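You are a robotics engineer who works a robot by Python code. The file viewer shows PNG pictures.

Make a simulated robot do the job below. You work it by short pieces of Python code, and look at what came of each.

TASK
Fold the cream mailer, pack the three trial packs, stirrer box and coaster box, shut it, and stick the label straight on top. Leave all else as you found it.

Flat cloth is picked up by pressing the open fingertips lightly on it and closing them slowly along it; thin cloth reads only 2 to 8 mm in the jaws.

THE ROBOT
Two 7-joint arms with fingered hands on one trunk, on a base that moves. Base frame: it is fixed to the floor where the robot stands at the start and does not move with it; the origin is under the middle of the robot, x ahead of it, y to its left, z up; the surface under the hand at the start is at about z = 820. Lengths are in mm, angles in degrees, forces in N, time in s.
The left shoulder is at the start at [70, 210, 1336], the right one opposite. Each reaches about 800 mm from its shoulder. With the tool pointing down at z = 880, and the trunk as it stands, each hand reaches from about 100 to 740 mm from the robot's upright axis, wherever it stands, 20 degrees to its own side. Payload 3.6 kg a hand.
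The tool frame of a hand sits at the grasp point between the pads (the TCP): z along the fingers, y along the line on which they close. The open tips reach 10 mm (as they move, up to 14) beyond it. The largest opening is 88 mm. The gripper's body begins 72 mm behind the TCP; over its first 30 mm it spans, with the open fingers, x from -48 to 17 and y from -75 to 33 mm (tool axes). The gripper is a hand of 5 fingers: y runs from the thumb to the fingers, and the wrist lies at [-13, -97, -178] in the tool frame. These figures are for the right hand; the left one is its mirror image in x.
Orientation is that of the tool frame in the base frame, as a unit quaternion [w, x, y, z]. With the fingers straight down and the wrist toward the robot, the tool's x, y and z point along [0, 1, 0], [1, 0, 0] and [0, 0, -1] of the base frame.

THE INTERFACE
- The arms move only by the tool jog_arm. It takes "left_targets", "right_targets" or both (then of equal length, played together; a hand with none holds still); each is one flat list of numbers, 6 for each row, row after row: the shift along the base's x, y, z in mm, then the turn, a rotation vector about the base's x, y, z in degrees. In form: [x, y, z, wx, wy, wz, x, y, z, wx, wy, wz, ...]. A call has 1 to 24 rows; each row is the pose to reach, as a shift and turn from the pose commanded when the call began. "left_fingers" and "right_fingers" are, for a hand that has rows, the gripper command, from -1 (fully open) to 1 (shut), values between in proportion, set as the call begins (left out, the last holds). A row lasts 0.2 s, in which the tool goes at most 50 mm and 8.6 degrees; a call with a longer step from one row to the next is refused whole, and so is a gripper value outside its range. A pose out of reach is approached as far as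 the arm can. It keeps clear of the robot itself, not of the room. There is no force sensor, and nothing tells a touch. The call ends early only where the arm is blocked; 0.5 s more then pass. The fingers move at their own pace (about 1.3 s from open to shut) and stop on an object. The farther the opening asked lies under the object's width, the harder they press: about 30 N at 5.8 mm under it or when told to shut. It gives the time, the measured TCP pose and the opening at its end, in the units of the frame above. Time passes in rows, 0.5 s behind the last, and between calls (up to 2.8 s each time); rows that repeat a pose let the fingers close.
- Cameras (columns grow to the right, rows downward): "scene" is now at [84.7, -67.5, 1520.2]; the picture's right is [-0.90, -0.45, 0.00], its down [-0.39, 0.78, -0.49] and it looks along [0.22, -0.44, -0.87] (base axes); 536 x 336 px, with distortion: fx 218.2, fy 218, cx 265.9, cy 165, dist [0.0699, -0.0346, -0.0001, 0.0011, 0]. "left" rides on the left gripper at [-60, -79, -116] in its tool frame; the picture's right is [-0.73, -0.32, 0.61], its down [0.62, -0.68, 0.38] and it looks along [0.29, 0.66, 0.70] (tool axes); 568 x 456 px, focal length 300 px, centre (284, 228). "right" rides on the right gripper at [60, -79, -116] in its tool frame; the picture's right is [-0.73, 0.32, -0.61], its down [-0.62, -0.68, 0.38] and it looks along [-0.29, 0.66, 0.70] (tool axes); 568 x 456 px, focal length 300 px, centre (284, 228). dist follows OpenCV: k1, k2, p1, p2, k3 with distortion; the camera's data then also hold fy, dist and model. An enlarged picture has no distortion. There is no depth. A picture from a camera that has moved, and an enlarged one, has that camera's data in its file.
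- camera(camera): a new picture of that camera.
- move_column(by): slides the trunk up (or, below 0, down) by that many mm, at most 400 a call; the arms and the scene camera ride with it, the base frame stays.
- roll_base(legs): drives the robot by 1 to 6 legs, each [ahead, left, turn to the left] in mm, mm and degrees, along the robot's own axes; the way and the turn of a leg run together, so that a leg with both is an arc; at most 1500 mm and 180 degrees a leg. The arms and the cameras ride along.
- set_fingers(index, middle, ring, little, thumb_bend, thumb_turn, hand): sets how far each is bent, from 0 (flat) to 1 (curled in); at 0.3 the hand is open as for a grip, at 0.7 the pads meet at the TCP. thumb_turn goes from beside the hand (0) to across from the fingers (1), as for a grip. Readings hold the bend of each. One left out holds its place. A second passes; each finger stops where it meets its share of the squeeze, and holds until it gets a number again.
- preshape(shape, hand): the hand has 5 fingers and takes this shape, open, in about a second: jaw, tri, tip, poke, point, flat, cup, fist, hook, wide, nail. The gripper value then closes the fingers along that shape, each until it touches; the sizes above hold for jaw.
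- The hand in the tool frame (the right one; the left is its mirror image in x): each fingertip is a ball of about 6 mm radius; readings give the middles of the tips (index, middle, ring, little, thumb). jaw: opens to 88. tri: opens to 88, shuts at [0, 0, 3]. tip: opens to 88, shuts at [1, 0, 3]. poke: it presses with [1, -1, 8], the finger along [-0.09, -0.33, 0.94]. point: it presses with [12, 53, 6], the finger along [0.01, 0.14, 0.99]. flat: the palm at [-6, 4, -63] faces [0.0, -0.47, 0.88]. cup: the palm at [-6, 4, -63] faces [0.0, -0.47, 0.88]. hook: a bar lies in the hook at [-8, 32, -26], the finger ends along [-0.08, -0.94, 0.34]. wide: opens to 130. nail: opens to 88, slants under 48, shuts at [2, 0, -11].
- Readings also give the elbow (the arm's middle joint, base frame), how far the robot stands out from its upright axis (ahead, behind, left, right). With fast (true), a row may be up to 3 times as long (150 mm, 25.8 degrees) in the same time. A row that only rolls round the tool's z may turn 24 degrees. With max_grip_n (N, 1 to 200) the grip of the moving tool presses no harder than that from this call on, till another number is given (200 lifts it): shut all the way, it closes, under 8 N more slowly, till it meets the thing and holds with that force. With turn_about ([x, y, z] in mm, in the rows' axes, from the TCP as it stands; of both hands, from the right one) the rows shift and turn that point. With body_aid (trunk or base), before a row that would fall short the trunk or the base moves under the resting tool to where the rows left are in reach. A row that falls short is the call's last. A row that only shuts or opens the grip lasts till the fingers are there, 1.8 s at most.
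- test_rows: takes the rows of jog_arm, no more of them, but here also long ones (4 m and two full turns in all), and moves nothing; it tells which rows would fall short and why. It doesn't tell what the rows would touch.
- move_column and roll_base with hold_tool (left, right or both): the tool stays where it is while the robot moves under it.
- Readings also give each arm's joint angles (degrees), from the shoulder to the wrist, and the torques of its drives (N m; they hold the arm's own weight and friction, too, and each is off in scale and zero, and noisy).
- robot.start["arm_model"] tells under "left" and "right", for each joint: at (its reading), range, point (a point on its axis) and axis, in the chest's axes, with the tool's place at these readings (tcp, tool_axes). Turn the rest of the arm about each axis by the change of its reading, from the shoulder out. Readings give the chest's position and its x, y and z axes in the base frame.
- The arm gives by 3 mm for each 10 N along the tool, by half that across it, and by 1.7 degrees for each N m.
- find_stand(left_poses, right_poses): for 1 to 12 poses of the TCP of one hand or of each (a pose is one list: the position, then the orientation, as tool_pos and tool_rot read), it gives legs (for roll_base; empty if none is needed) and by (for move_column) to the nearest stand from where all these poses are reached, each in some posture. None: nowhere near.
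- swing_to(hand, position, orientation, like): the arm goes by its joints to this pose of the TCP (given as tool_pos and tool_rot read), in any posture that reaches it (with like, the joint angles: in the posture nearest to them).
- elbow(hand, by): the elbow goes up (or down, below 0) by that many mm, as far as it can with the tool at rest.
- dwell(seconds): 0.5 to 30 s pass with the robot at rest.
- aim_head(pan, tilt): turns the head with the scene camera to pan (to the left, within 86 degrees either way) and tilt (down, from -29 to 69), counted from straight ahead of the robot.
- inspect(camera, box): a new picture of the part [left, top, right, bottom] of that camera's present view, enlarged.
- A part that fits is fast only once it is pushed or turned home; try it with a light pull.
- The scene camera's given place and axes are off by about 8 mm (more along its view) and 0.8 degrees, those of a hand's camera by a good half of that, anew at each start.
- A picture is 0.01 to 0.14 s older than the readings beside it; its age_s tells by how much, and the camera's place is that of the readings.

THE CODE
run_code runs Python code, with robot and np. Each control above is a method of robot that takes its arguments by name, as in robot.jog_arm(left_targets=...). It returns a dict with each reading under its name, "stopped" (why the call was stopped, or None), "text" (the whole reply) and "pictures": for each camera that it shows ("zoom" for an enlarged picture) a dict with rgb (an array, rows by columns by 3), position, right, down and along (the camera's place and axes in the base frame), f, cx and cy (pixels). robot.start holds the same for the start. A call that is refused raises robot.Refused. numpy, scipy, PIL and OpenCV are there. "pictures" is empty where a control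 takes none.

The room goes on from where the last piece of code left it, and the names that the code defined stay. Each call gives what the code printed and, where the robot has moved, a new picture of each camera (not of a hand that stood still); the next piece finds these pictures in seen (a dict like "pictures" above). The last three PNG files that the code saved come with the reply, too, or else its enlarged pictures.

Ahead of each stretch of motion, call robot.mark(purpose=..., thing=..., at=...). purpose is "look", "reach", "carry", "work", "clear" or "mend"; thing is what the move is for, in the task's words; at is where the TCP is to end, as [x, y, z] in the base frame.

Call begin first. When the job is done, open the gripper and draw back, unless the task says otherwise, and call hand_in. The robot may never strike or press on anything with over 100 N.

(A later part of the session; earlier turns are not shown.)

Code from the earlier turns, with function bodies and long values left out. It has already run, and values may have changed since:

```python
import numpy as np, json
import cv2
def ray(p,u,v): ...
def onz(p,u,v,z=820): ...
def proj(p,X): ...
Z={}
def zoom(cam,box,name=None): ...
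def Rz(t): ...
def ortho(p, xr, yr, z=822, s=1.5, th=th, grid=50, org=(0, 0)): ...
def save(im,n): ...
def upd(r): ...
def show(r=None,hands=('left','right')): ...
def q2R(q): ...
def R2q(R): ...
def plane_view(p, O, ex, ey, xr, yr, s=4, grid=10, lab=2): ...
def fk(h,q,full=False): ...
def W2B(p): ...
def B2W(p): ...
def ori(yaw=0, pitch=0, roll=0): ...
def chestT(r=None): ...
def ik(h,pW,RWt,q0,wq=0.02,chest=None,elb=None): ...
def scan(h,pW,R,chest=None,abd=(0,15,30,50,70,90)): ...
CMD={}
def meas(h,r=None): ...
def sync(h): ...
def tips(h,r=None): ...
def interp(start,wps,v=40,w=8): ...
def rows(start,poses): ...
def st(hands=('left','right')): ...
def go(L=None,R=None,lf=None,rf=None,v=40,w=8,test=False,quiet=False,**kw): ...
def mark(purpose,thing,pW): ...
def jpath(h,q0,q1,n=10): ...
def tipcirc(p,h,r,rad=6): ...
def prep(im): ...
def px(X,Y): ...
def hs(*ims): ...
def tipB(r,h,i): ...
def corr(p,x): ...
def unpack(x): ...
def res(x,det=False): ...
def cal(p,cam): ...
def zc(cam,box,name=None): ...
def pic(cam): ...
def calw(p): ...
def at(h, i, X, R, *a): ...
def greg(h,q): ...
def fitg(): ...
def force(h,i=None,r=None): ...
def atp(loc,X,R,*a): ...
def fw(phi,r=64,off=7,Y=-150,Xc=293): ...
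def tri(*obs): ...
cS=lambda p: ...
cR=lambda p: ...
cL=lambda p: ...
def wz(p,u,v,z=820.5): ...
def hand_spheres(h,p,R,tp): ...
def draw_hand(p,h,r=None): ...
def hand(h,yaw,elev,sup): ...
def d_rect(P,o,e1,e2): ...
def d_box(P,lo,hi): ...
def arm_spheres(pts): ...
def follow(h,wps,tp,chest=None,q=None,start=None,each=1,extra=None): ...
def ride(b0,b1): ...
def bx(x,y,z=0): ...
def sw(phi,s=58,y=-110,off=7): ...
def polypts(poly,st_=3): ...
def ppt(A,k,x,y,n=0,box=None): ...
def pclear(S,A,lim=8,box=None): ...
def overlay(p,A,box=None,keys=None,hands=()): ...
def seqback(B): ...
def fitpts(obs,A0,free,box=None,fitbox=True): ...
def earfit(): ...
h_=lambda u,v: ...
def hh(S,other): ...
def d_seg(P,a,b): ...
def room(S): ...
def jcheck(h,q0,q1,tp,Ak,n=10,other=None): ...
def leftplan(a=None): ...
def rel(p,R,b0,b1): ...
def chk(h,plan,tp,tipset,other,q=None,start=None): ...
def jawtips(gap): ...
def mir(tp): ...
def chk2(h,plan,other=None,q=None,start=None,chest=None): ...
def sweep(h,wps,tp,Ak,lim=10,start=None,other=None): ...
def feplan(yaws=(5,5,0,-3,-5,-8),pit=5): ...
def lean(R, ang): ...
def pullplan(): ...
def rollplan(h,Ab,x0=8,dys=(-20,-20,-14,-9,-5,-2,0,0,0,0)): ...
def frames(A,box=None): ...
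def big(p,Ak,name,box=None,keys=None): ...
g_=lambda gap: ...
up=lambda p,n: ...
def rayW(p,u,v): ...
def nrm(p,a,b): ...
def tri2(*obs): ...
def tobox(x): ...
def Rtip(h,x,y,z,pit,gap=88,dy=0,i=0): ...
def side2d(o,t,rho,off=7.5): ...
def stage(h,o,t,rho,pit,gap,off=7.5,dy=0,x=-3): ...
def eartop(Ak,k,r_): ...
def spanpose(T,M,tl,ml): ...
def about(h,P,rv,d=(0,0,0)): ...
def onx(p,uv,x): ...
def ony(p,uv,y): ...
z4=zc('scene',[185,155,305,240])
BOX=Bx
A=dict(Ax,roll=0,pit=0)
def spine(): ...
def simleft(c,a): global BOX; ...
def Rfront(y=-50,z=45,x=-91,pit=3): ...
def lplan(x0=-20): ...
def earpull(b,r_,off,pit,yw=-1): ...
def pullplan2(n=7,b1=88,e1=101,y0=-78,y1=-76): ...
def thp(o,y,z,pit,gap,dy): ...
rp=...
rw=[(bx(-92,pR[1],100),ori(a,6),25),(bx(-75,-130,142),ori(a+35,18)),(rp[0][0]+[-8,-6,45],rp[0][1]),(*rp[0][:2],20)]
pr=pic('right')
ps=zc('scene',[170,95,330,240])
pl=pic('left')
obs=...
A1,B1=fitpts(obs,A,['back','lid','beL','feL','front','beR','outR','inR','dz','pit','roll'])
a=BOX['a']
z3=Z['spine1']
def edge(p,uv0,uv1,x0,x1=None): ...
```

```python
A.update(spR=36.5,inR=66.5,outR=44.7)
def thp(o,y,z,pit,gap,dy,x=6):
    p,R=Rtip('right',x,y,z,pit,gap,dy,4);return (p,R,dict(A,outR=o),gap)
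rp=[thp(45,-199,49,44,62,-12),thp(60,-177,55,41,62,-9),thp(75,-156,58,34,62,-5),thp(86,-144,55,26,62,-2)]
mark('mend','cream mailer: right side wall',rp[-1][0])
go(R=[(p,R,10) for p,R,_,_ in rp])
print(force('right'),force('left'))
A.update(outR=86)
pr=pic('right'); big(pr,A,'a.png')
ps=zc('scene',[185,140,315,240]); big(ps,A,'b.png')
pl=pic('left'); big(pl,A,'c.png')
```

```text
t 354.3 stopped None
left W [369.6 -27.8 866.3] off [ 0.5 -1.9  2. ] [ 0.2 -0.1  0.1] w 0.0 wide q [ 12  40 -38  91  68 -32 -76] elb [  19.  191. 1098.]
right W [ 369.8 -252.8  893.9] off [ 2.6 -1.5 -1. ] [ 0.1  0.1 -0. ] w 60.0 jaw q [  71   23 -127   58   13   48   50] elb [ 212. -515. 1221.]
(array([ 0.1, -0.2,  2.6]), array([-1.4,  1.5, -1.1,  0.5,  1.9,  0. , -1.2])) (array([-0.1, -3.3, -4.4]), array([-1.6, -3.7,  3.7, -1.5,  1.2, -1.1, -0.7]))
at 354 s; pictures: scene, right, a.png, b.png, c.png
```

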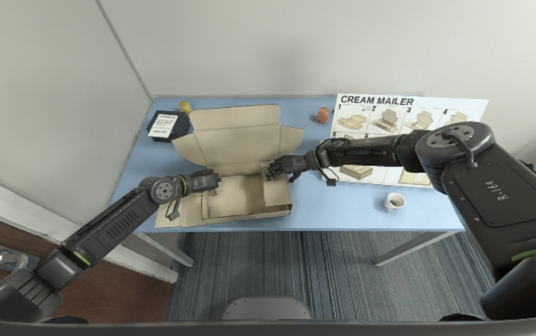

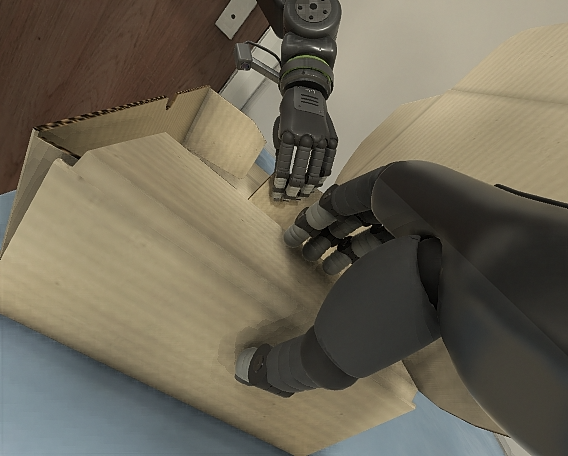

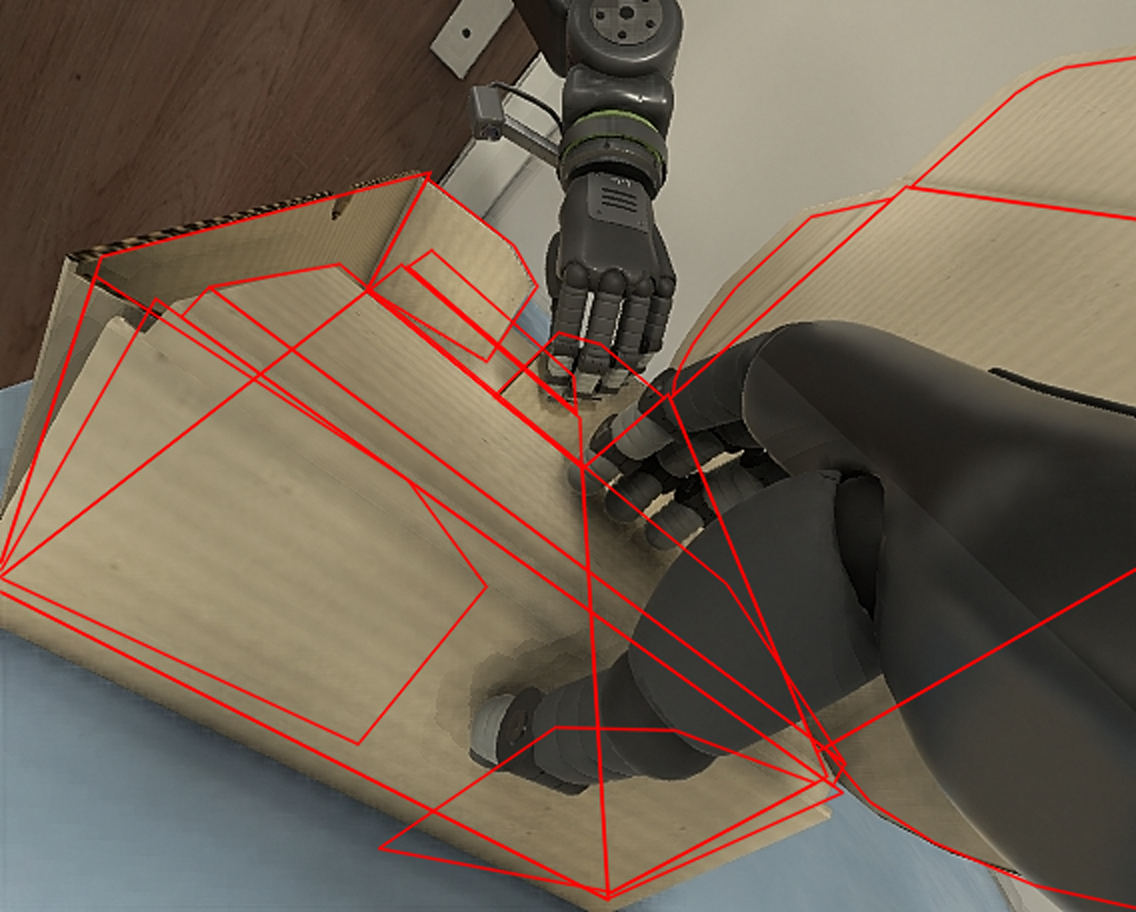

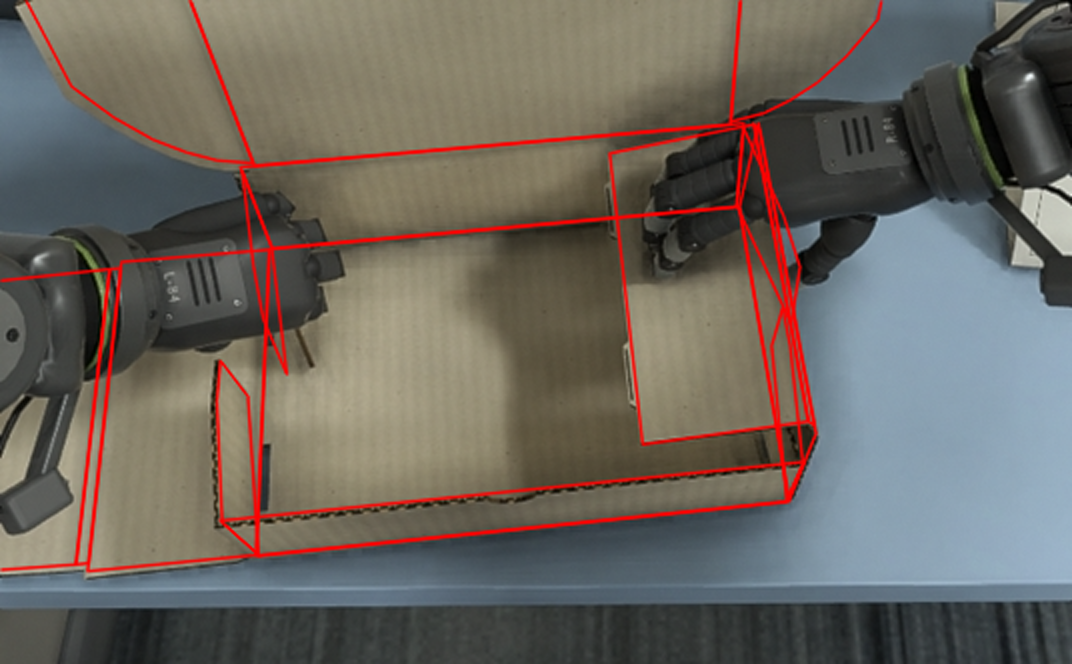

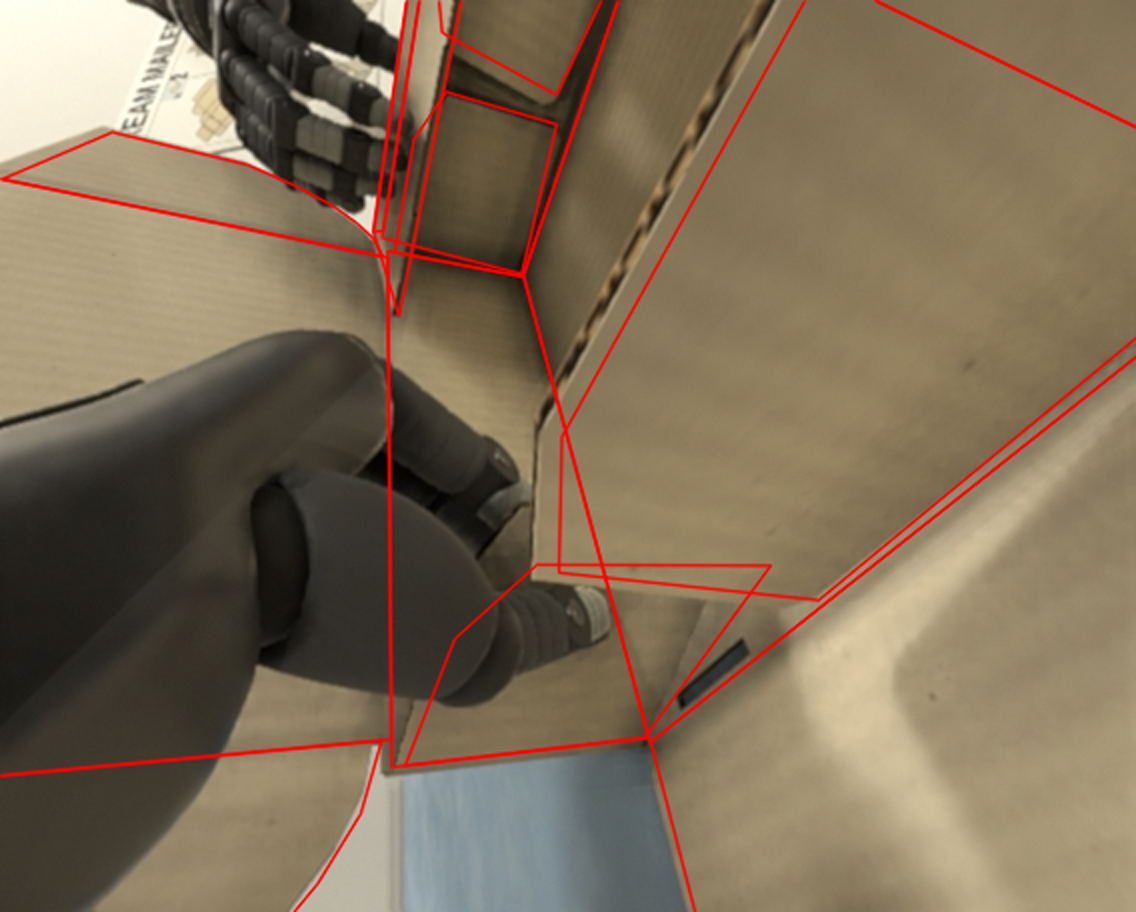

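```python
s1=stage('right',87,118,52,14,54,x=3);s2=stage('right',87,137,52,8,42,x=1)
go(R=[(*s1,8)],rf=g_(54),quiet=True); print(force('right'))
go(R=[(*s2,8)],rf=g_(42))
print(force('right'),force('left'),[tobox(t).round(1) for t in tips('right')])
A.update(outR=87,spR=55,inR=82)
pr=pic('right'); big(pr,A,'a.png')
ps=zc('scene',[185,140,315,240]); big(ps,A,'b.png')
z3=zc('left',[160,0,330,150]);save(cv2.resize(z3['rgb'],None,fx=2,fy=2,interpolation=cv2.INTER_CUBIC),'c.png')
```

```text
(array([ 0.3, -0.4,  3.6]), array([-0.4,  1.5, -0.4,  0.8,  1. , -0.3, -0.1]))
t 357.2 stopped None
left W [369.4 -27.5 866. ] off [ 0.2 -1.6  1.7] [ 0.2 -0.   0.1] w 0.0 wide q [ 13  41 -39  91  68 -31 -75] elb [  20.  195. 1104.]
right W [ 368.4 -256.2  871.4] off [ 1.9 -0.4  0.7] [ 0.1  0.3 -0.4] w 40.0 jaw q [  75   20 -131   63   -7   35   68] elb [ 222. -494. 1243.]
(array([ 0.1, -3.2,  3.7]), array([ 0.1,  0.3, -0.7,  0.2,  0.8, -0. , -0.9])) (array([ 0.3, -2.9, -4.3]), array([-1.5, -4. ,  3.9, -1.3,  0.9, -1.3, -0.7])) [array([  2.5, -89.8,  49.5]), array([ 17. , -89.9,  50.7]), array([ 32. , -91.9,  52.3]), array([ 43.9, -92.5,  63.7]), array([   7.4, -142. ,   42.3])]
at 357 s; pictures: scene, right, a.png, b.png, c.png
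```

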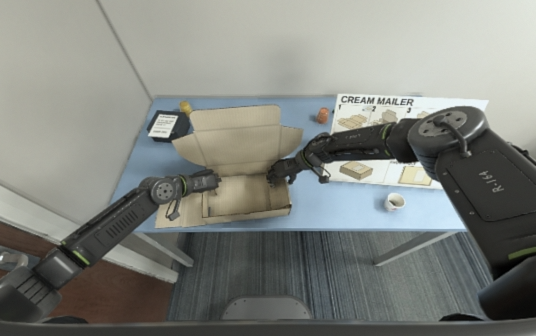

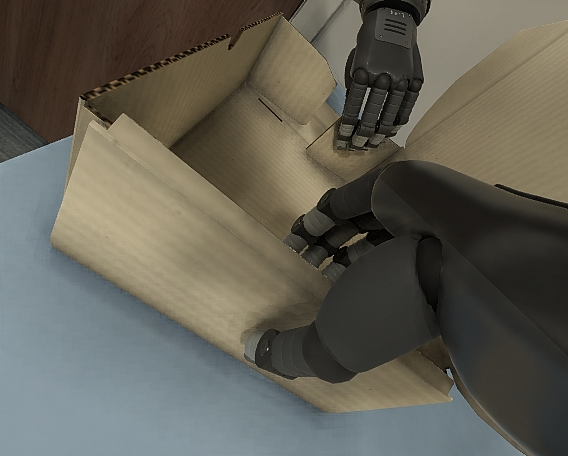

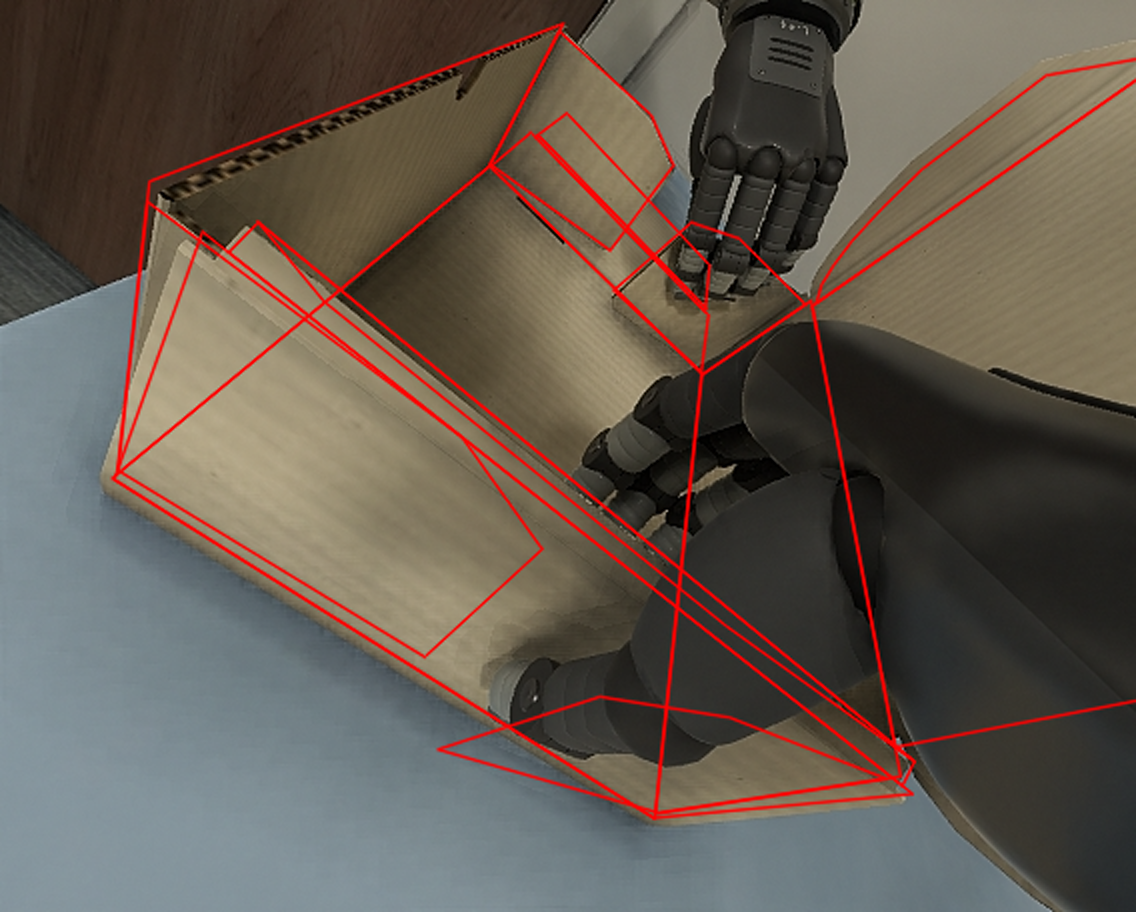

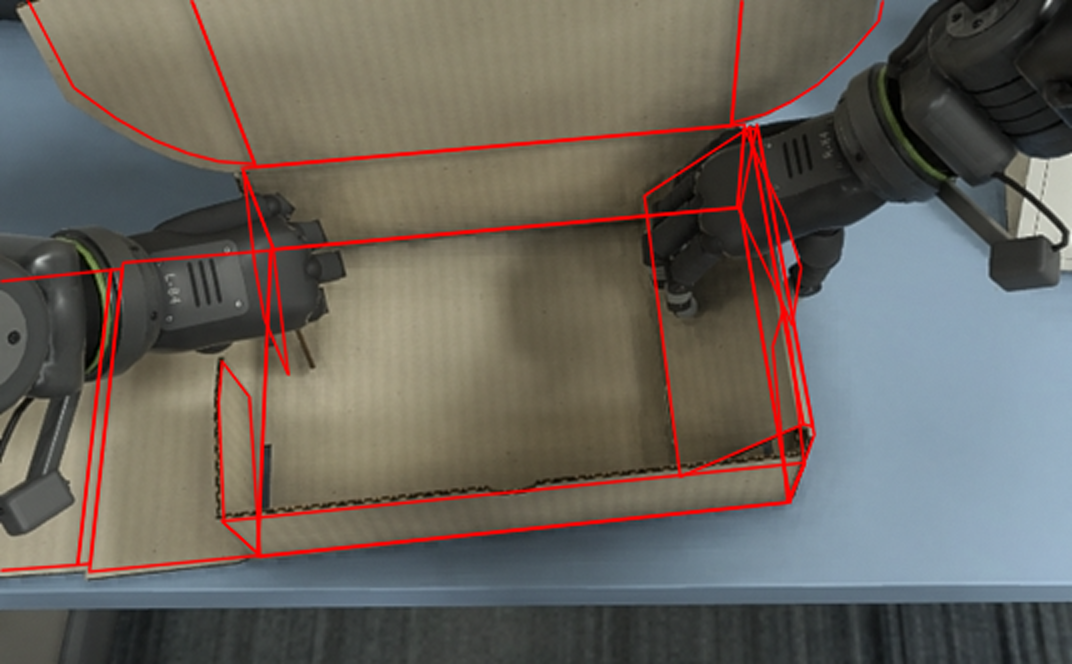

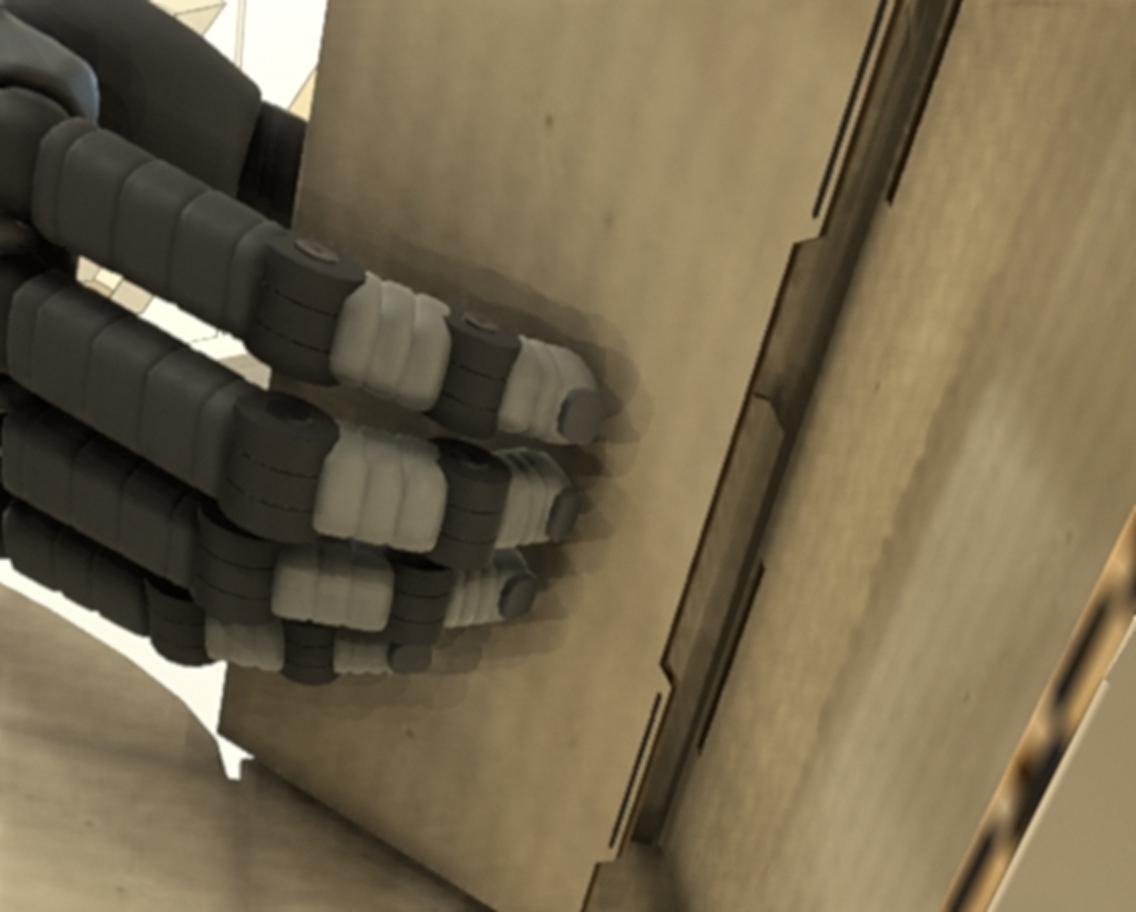

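```python
Rl=lean(ori(90+a,0),20)
s3=(bx(0,-121.5,35),lean(ori(90+a,3),6));s4=(bx(-2,-124,22),Rl)
follow('right',[s3,s4,(bx(-3,-131,13),Rl)],jawtips(20),extra=lambda k,S:pclear(S,dict(A,outR=89,spR=75,inR=100)))
go(R=[(*s3,7)],rf=g_(26),quiet=True); print(force('right'))
go(R=[(*s4,7)],rf=g_(20))
print(force('right'),force('left'),[tobox(t).round(1) for t in tips('right')])
pr=pic('right'); up(pr,'a.png')
z3=zc('left',[200,0,320,150]);save(cv2.resize(z3['rgb'],None,fx=2,fy=2,interpolation=cv2.INTER_CUBIC),'c.png')
```

```text
0 [ 361. -263.  857.] [  77   21 -134   70  -10   23   67] e0 elb [ 226. -502. 1250.] {'table': 28} {'feR': (4, 'th_t'), 'beR': (2, 'th_d'), 'outR': (0, 'th_t'), 'spR': (3, 'thenar')}
1 [ 359. -265.  844.] [  74   26 -130   80  -17    4   60] e0 elb [ 213. -525. 1237.] {'table': 13} {'feR': (-1, 'thenar'), 'beR': (5, 'th_d'), 'outR': (-2, 'thenar'), 'spR': (-3, 'palm'), 'inR': (-3, 'palm')}
2 [ 359. -272.  835.] [  71   26 -129   78  -17    6   58] e0 elb [ 208. -529. 1228.] {'table': 4} {'base': (1, 'ix_t'), 'feR': (-5, 'palm'), 'beR': (4, 'th_t'), 'outR': (-7, 'palm'), 'spR': (-13, 'palm'), 'inR': (-13, 'palm')}
(array([ 0.8, -1.1,  1.2]), array([ 0.7,  0.6, -0.7,  1.1,  0.7, -0.4, -0.9]))
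t 359.5 stopped None
left W [369.5 -25.6 865.8] off [0.3 0.3 1.5] [ 0.  -0.   0.3] w 0.0 wide q [ 13  41 -39  91  69 -31 -75] elb [  22.  192. 1102.]
right W [ 362.  -263.   844.7] off [2.6 2.4 0.4] [ 0.2  0.2 -0.3] w 19.4 jaw q [  74   26 -130   80  -16    4   59] elb [ 214. -527. 1239.]
(array([-1.8, -1.6,  5.2]), array([ 1. , -0.1, -1.1,  2.1,  0.8, -1.2, -0.5])) (array([-1.7, -4.5, -4.4]), array([-1. , -3.3,  3.7, -2.2,  1.8, -0.9,  0.5])) [array([  -2.8, -107.1,   18.9]), array([   9.6, -107.5,   23.5]), array([  23.2, -105.6,   30.7]), array([  30.4, -106.2,   44.3]), array([   1.4, -131.1,   21.4])]
at 360 s; pictures: scene, right, a.png, c.png
```

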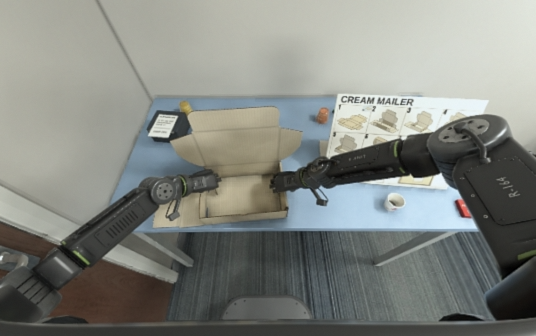

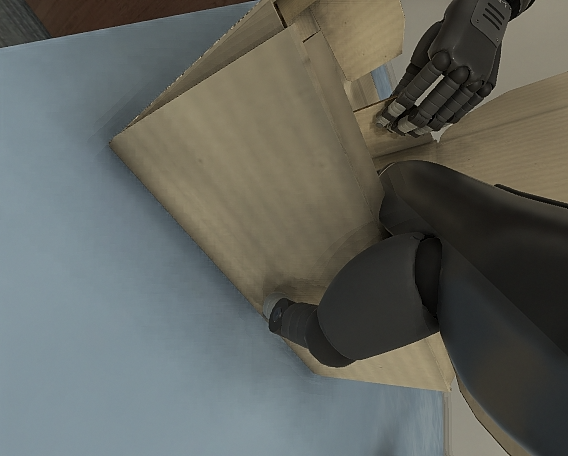

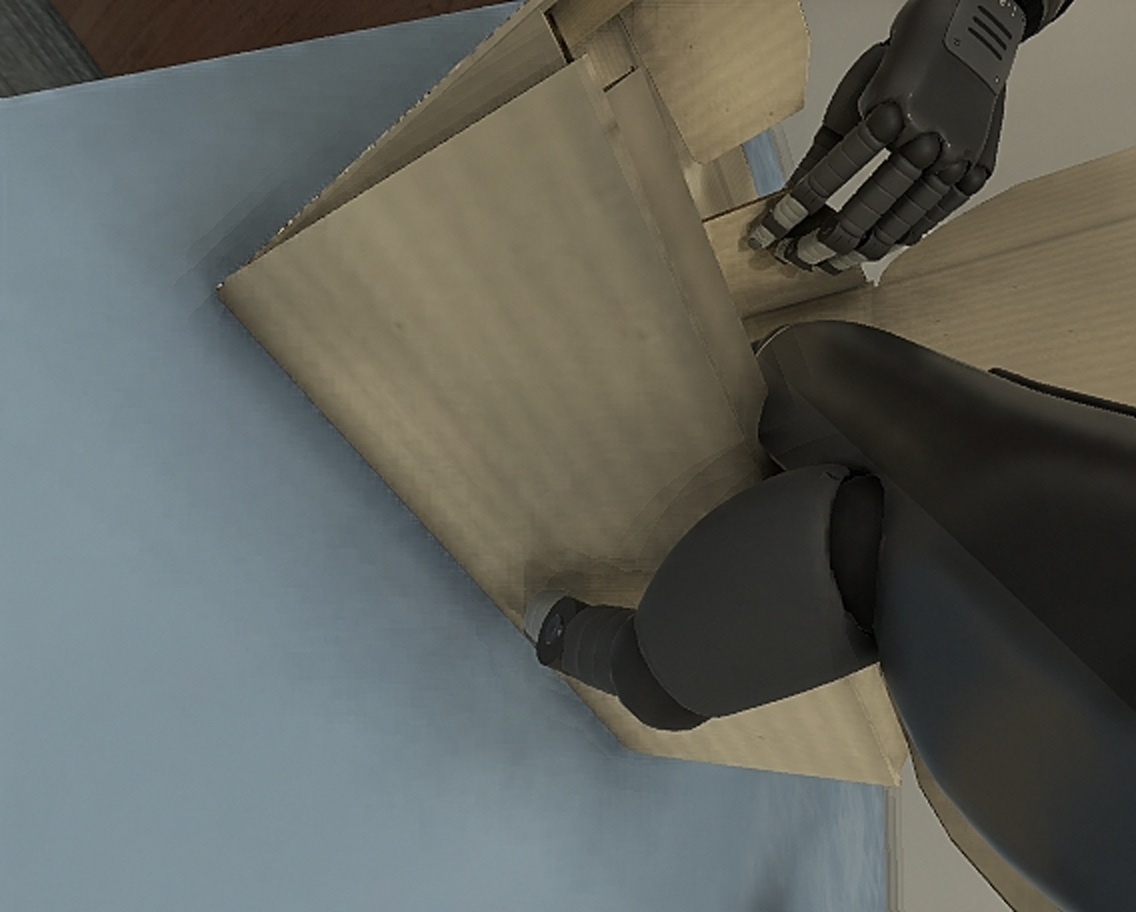

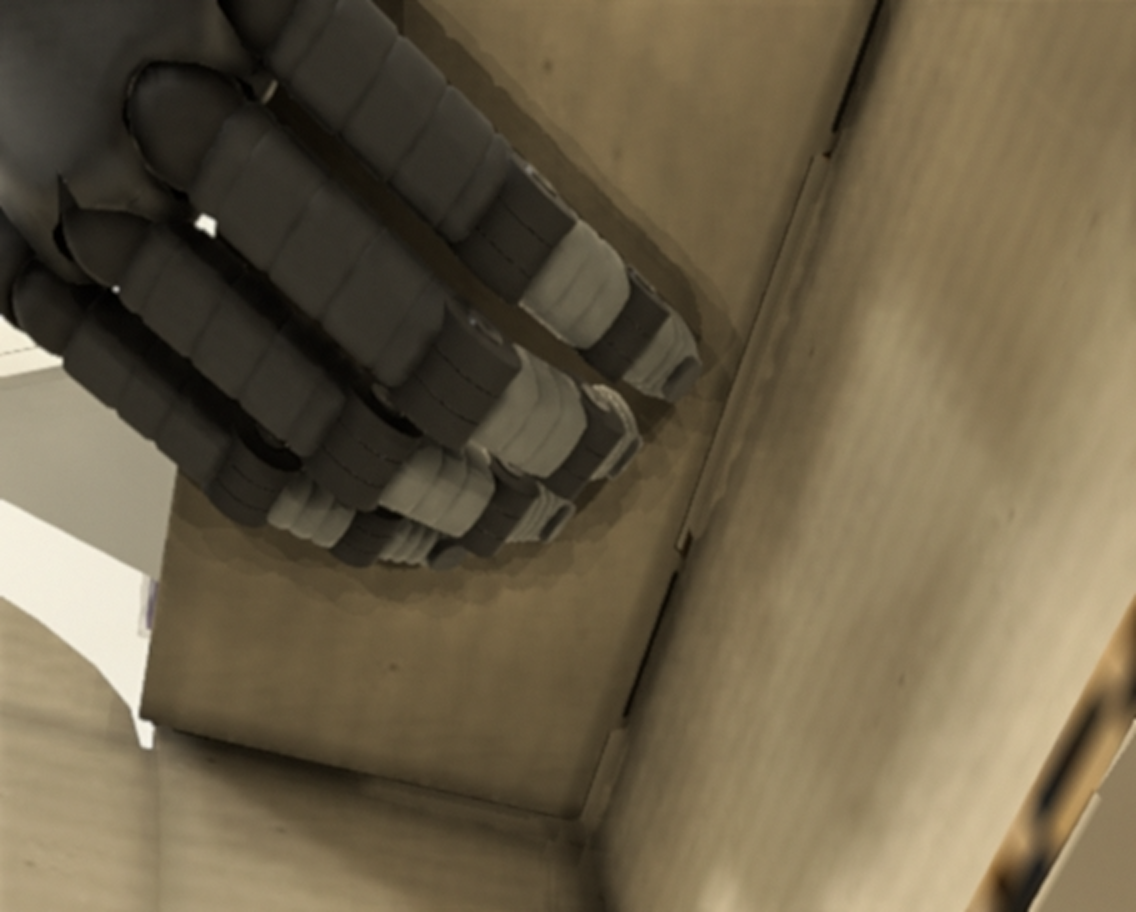

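```python
ps=zc('scene',[185,140,315,240]);pl=pic('left')
z3=zc('left',[245,75,285,135],'tab0');save(cv2.resize(z3['rgb'],None,fx=2,fy=2,interpolation=cv2.INTER_CUBIC),'c.png')
A.update(outR=89,spR=65,inR=108,front=85)
big(ps,A,'b.png');big(pr,A,'a.png')
```

```text
at 360 s; pictures: c.png, b.png, a.png
```

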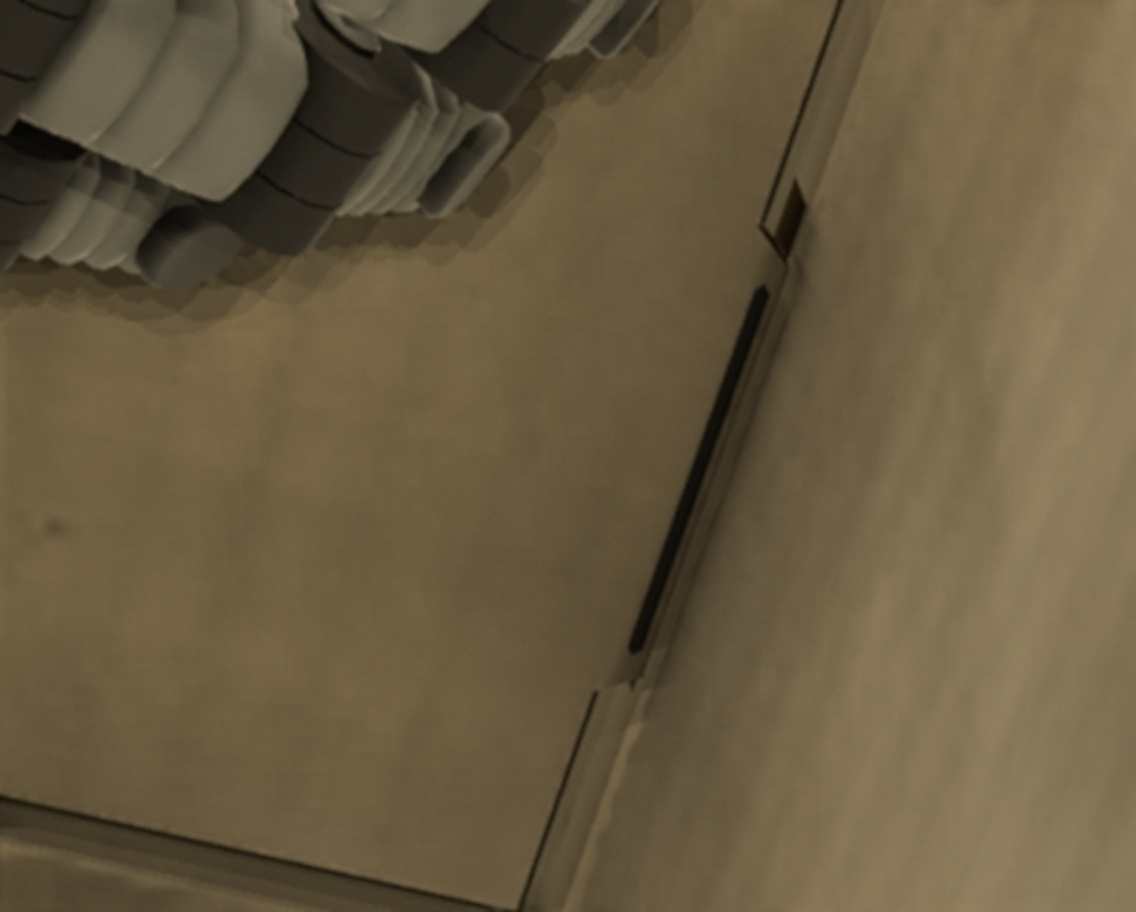

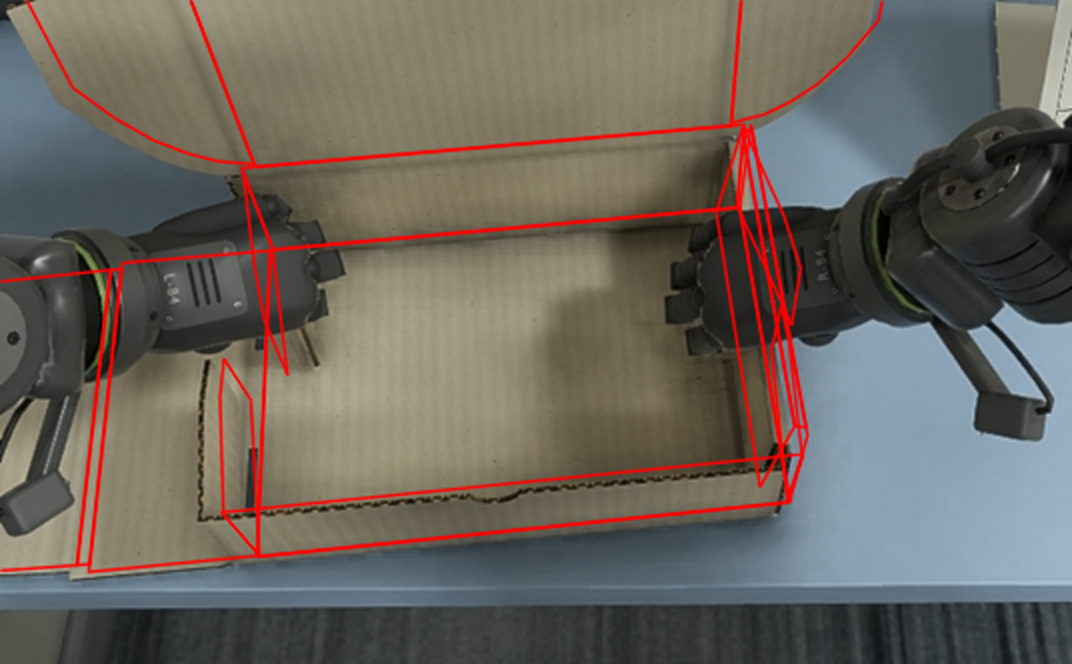

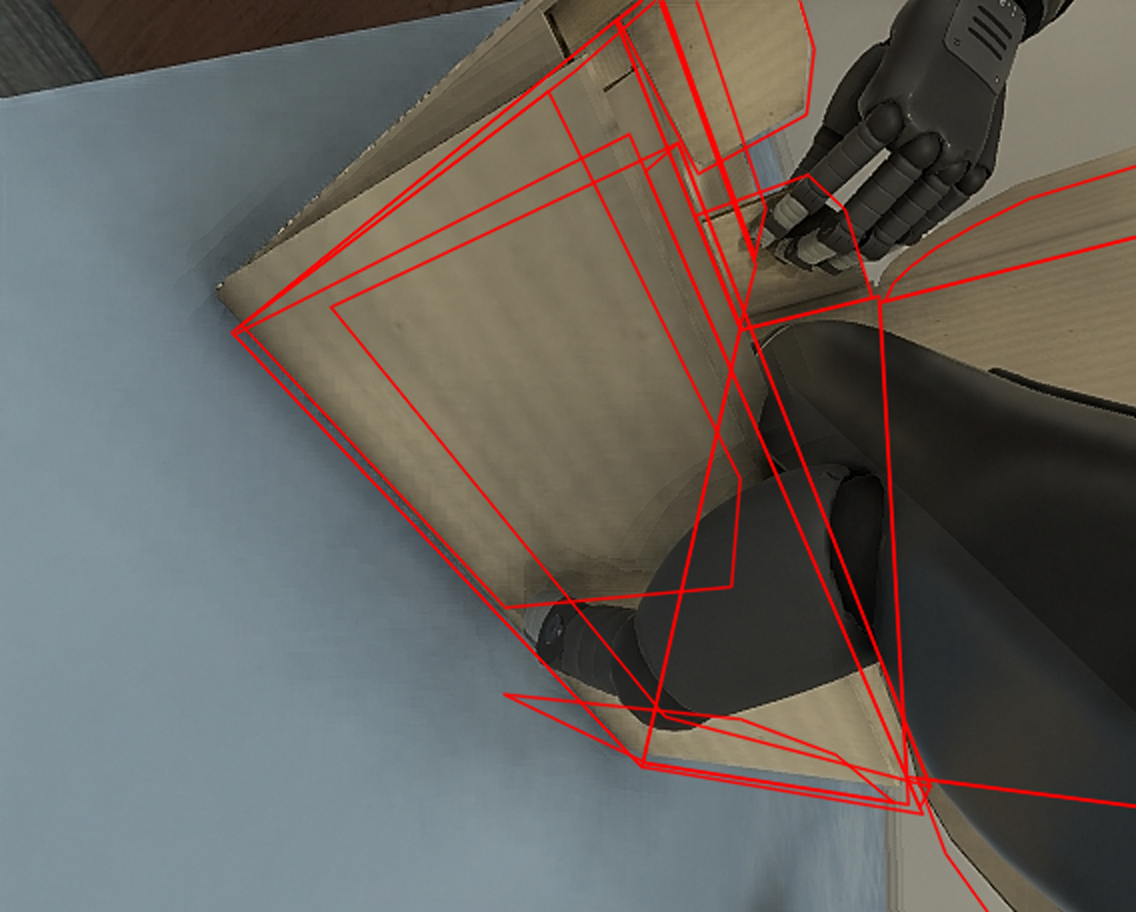

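```python
def look(tag=''):
    global pr,z3,z4
    z3=zc('left',[235,0,305,135]);save(cv2.resize(z3['rgb'],None,fx=2,fy=2,interpolation=cv2.INTER_CUBIC),'c.png')
    z4=zc('right',[265,5,355,80]);save(z4['rgb'],'a.png')
    print(tag,'F',force('right')[0],force('left')[0],'tcp',tobox(meas('right')[0]).round(1),[tobox(t).round(1) for t in tips('right')[[0,4]]])
go(R=[(bx(-2,-129,21),Rl,3)],rf=1,max_grip_n=60)
go(R=[(CMD['right'][0],None)],quiet=True)
look()
```

```text
t 361.2 stopped None
left W [369.4 -26.2 865.3] off [ 0.2 -0.3  1. ] [ 0.  -0.   0.2] w 0.0 wide q [ 13  41 -39  91  69 -31 -75] elb [  22.  192. 1102.]
right W [ 361.3 -269.6  843.2] off [ 1.4  0.8 -0.1] [ 0.   0.4 -0.1] w 10.8 jaw q [  74   26 -130   80  -16    5   59] elb [ 215. -527. 1236.]
 F [-0.2 -1.6  7. ] [-0.6 -3.9 -4.2] tcp [  -0.4 -128.4   21. ] [array([  -1.1, -118.2,   18.7]), array([  -0.9, -133.8,   20.7])]
at 362 s; pictures: scene, right, c.png, a.png
```

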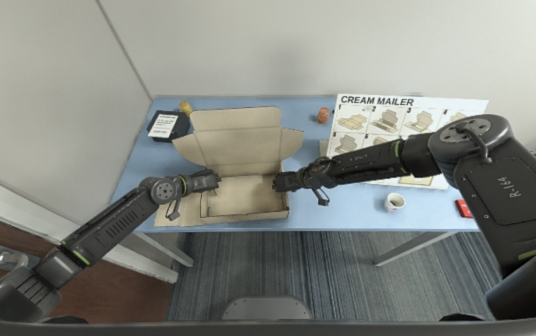

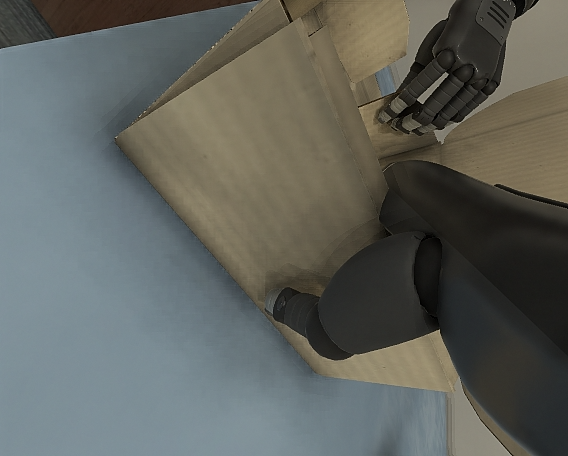

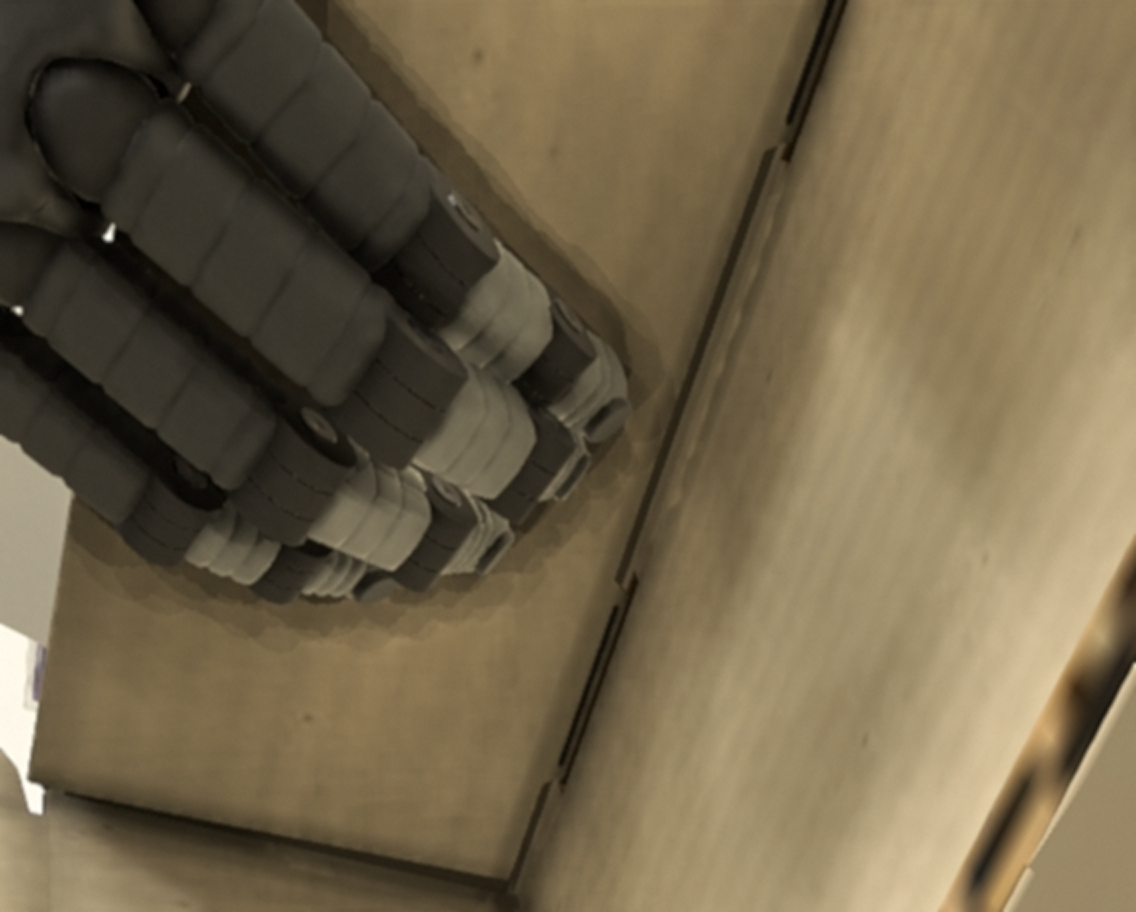

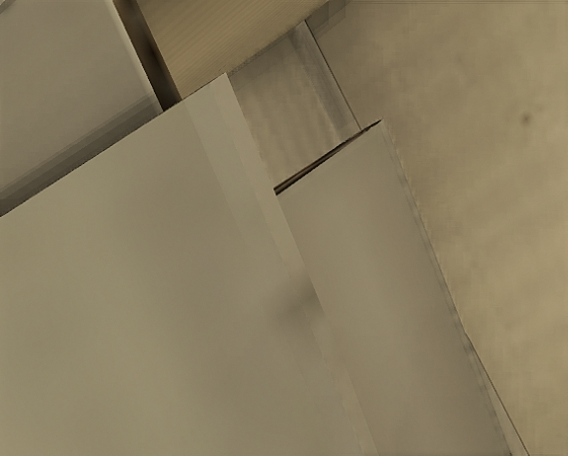

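```python
Rl8=lean(ori(90+a,8),20)
mark('work','cream mailer: right side wall tabs',bx(-2,-129,10))
go(R=[(bx(-2,-129,21),Rl8),(bx(-2,-129,13),Rl8,3)],max_grip_n=10,rf=1,w=4)
look()
```

```text
t 363.1 stopped None
left W [370.2 -25.7 865.4] off [1.  0.2 1.1] [-0.  -0.3  0.3] w 0.0 wide q [ 13  41 -39  90  69 -31 -76] elb [  20.  189. 1102.]
right W [ 361.6 -269.4  843.3] off [1.7 1.  8. ] [-0.2  0.8 -0.3] w 13.2 jaw q [  65   30 -118   74  -17   16   51] elb [ 188. -547. 1207.]
 F [  3.3  -1.4 -19.7] [-1.5 -4.7 -4.8] tcp [  -0.2 -128.2   21. ] [array([  -5. , -117.8,   19.5]), array([  -1. , -135.4,   18.9])]
at 363 s; pictures: scene, right, c.png, a.png
```

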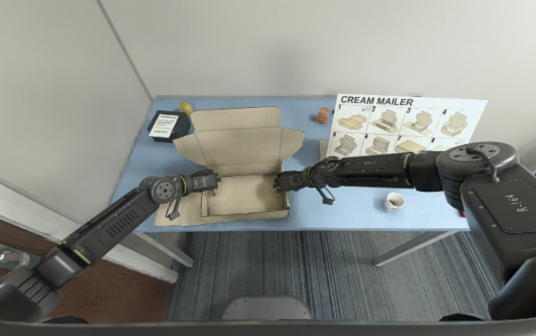

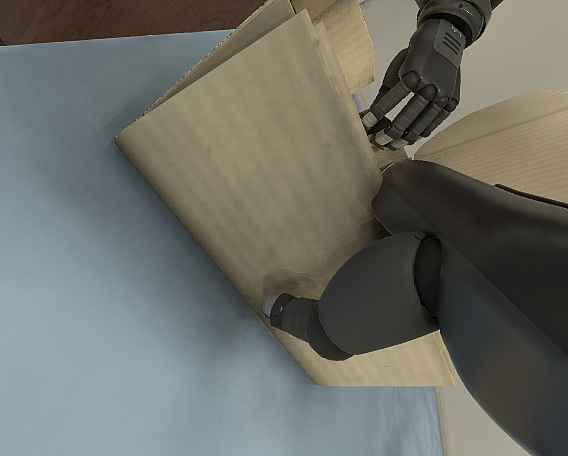

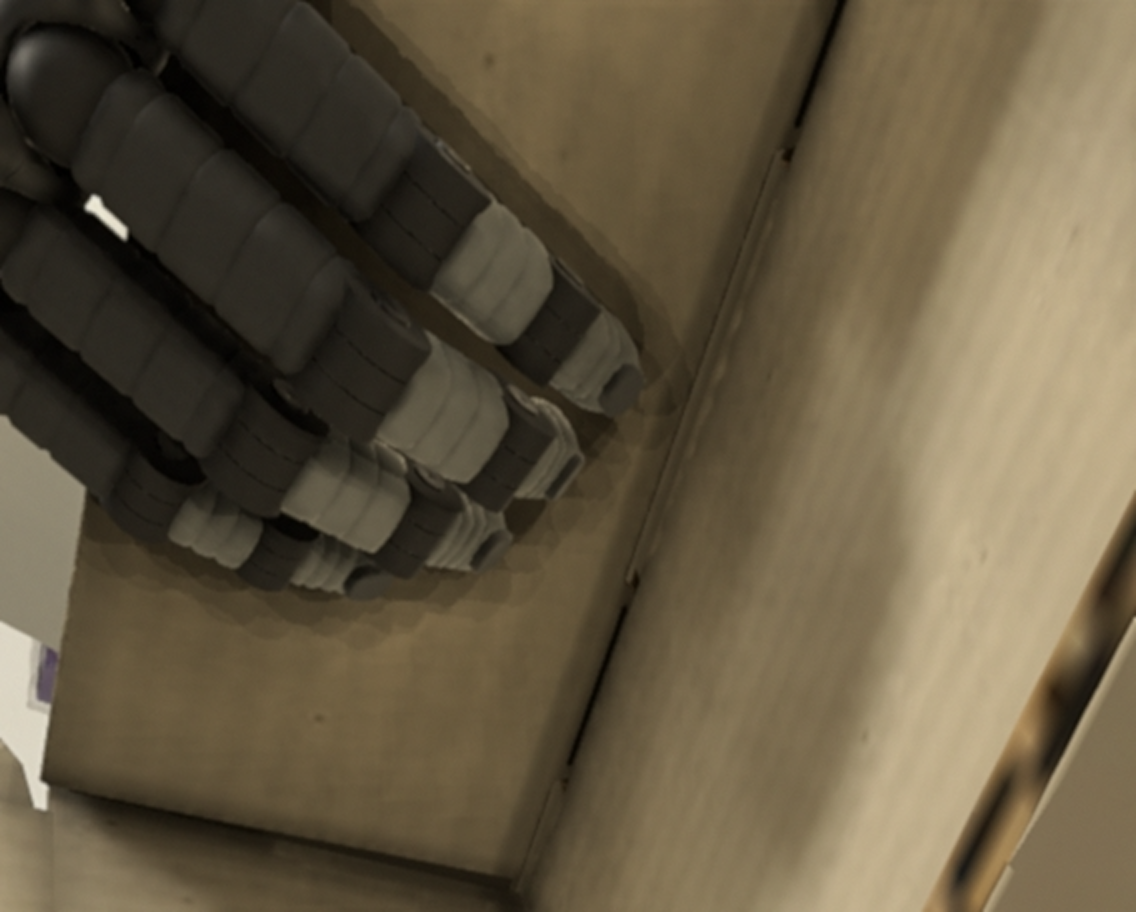

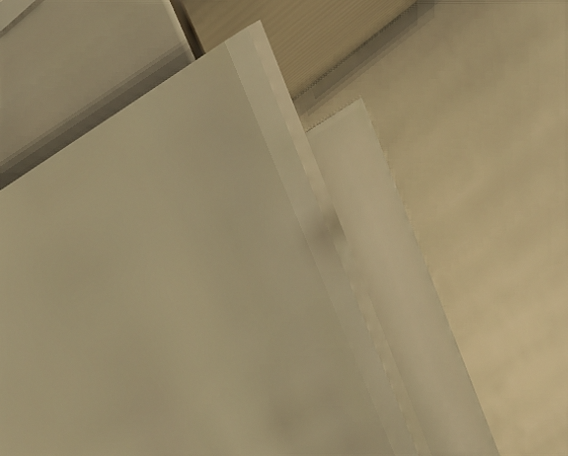

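```python
go(R=[(bx(-2,-129,16),Rl8,1)],max_grip_n=200,rf=1)
look()
```

```text
t 364.4 stopped None
left W [369.4 -26.8 865.2] off [ 0.2 -0.9  0.9] [ 0.2 -0.   0.1] w 0.6 wide q [ 13  41 -39  91  69 -31 -76] elb [  20.  189. 1102.]
right W [ 362.5 -270.3  842.6] off [2.6 0.  4.3] [-0.1  0.4 -0.3] w 9.0 jaw q [  65   30 -117   74  -17   16   51] elb [ 189. -550. 1207.]
 F [  0.8  -2.7 -12. ] [ 0.  -4.  -3.7] tcp [   0.6 -129.2   20.3] [array([  -8.4, -120. ,   15.5]), array([ 1.000e-01, -1.352e+02,  1.730e+01])]
at 364 s; pictures: scene, right, c.png, a.png
```

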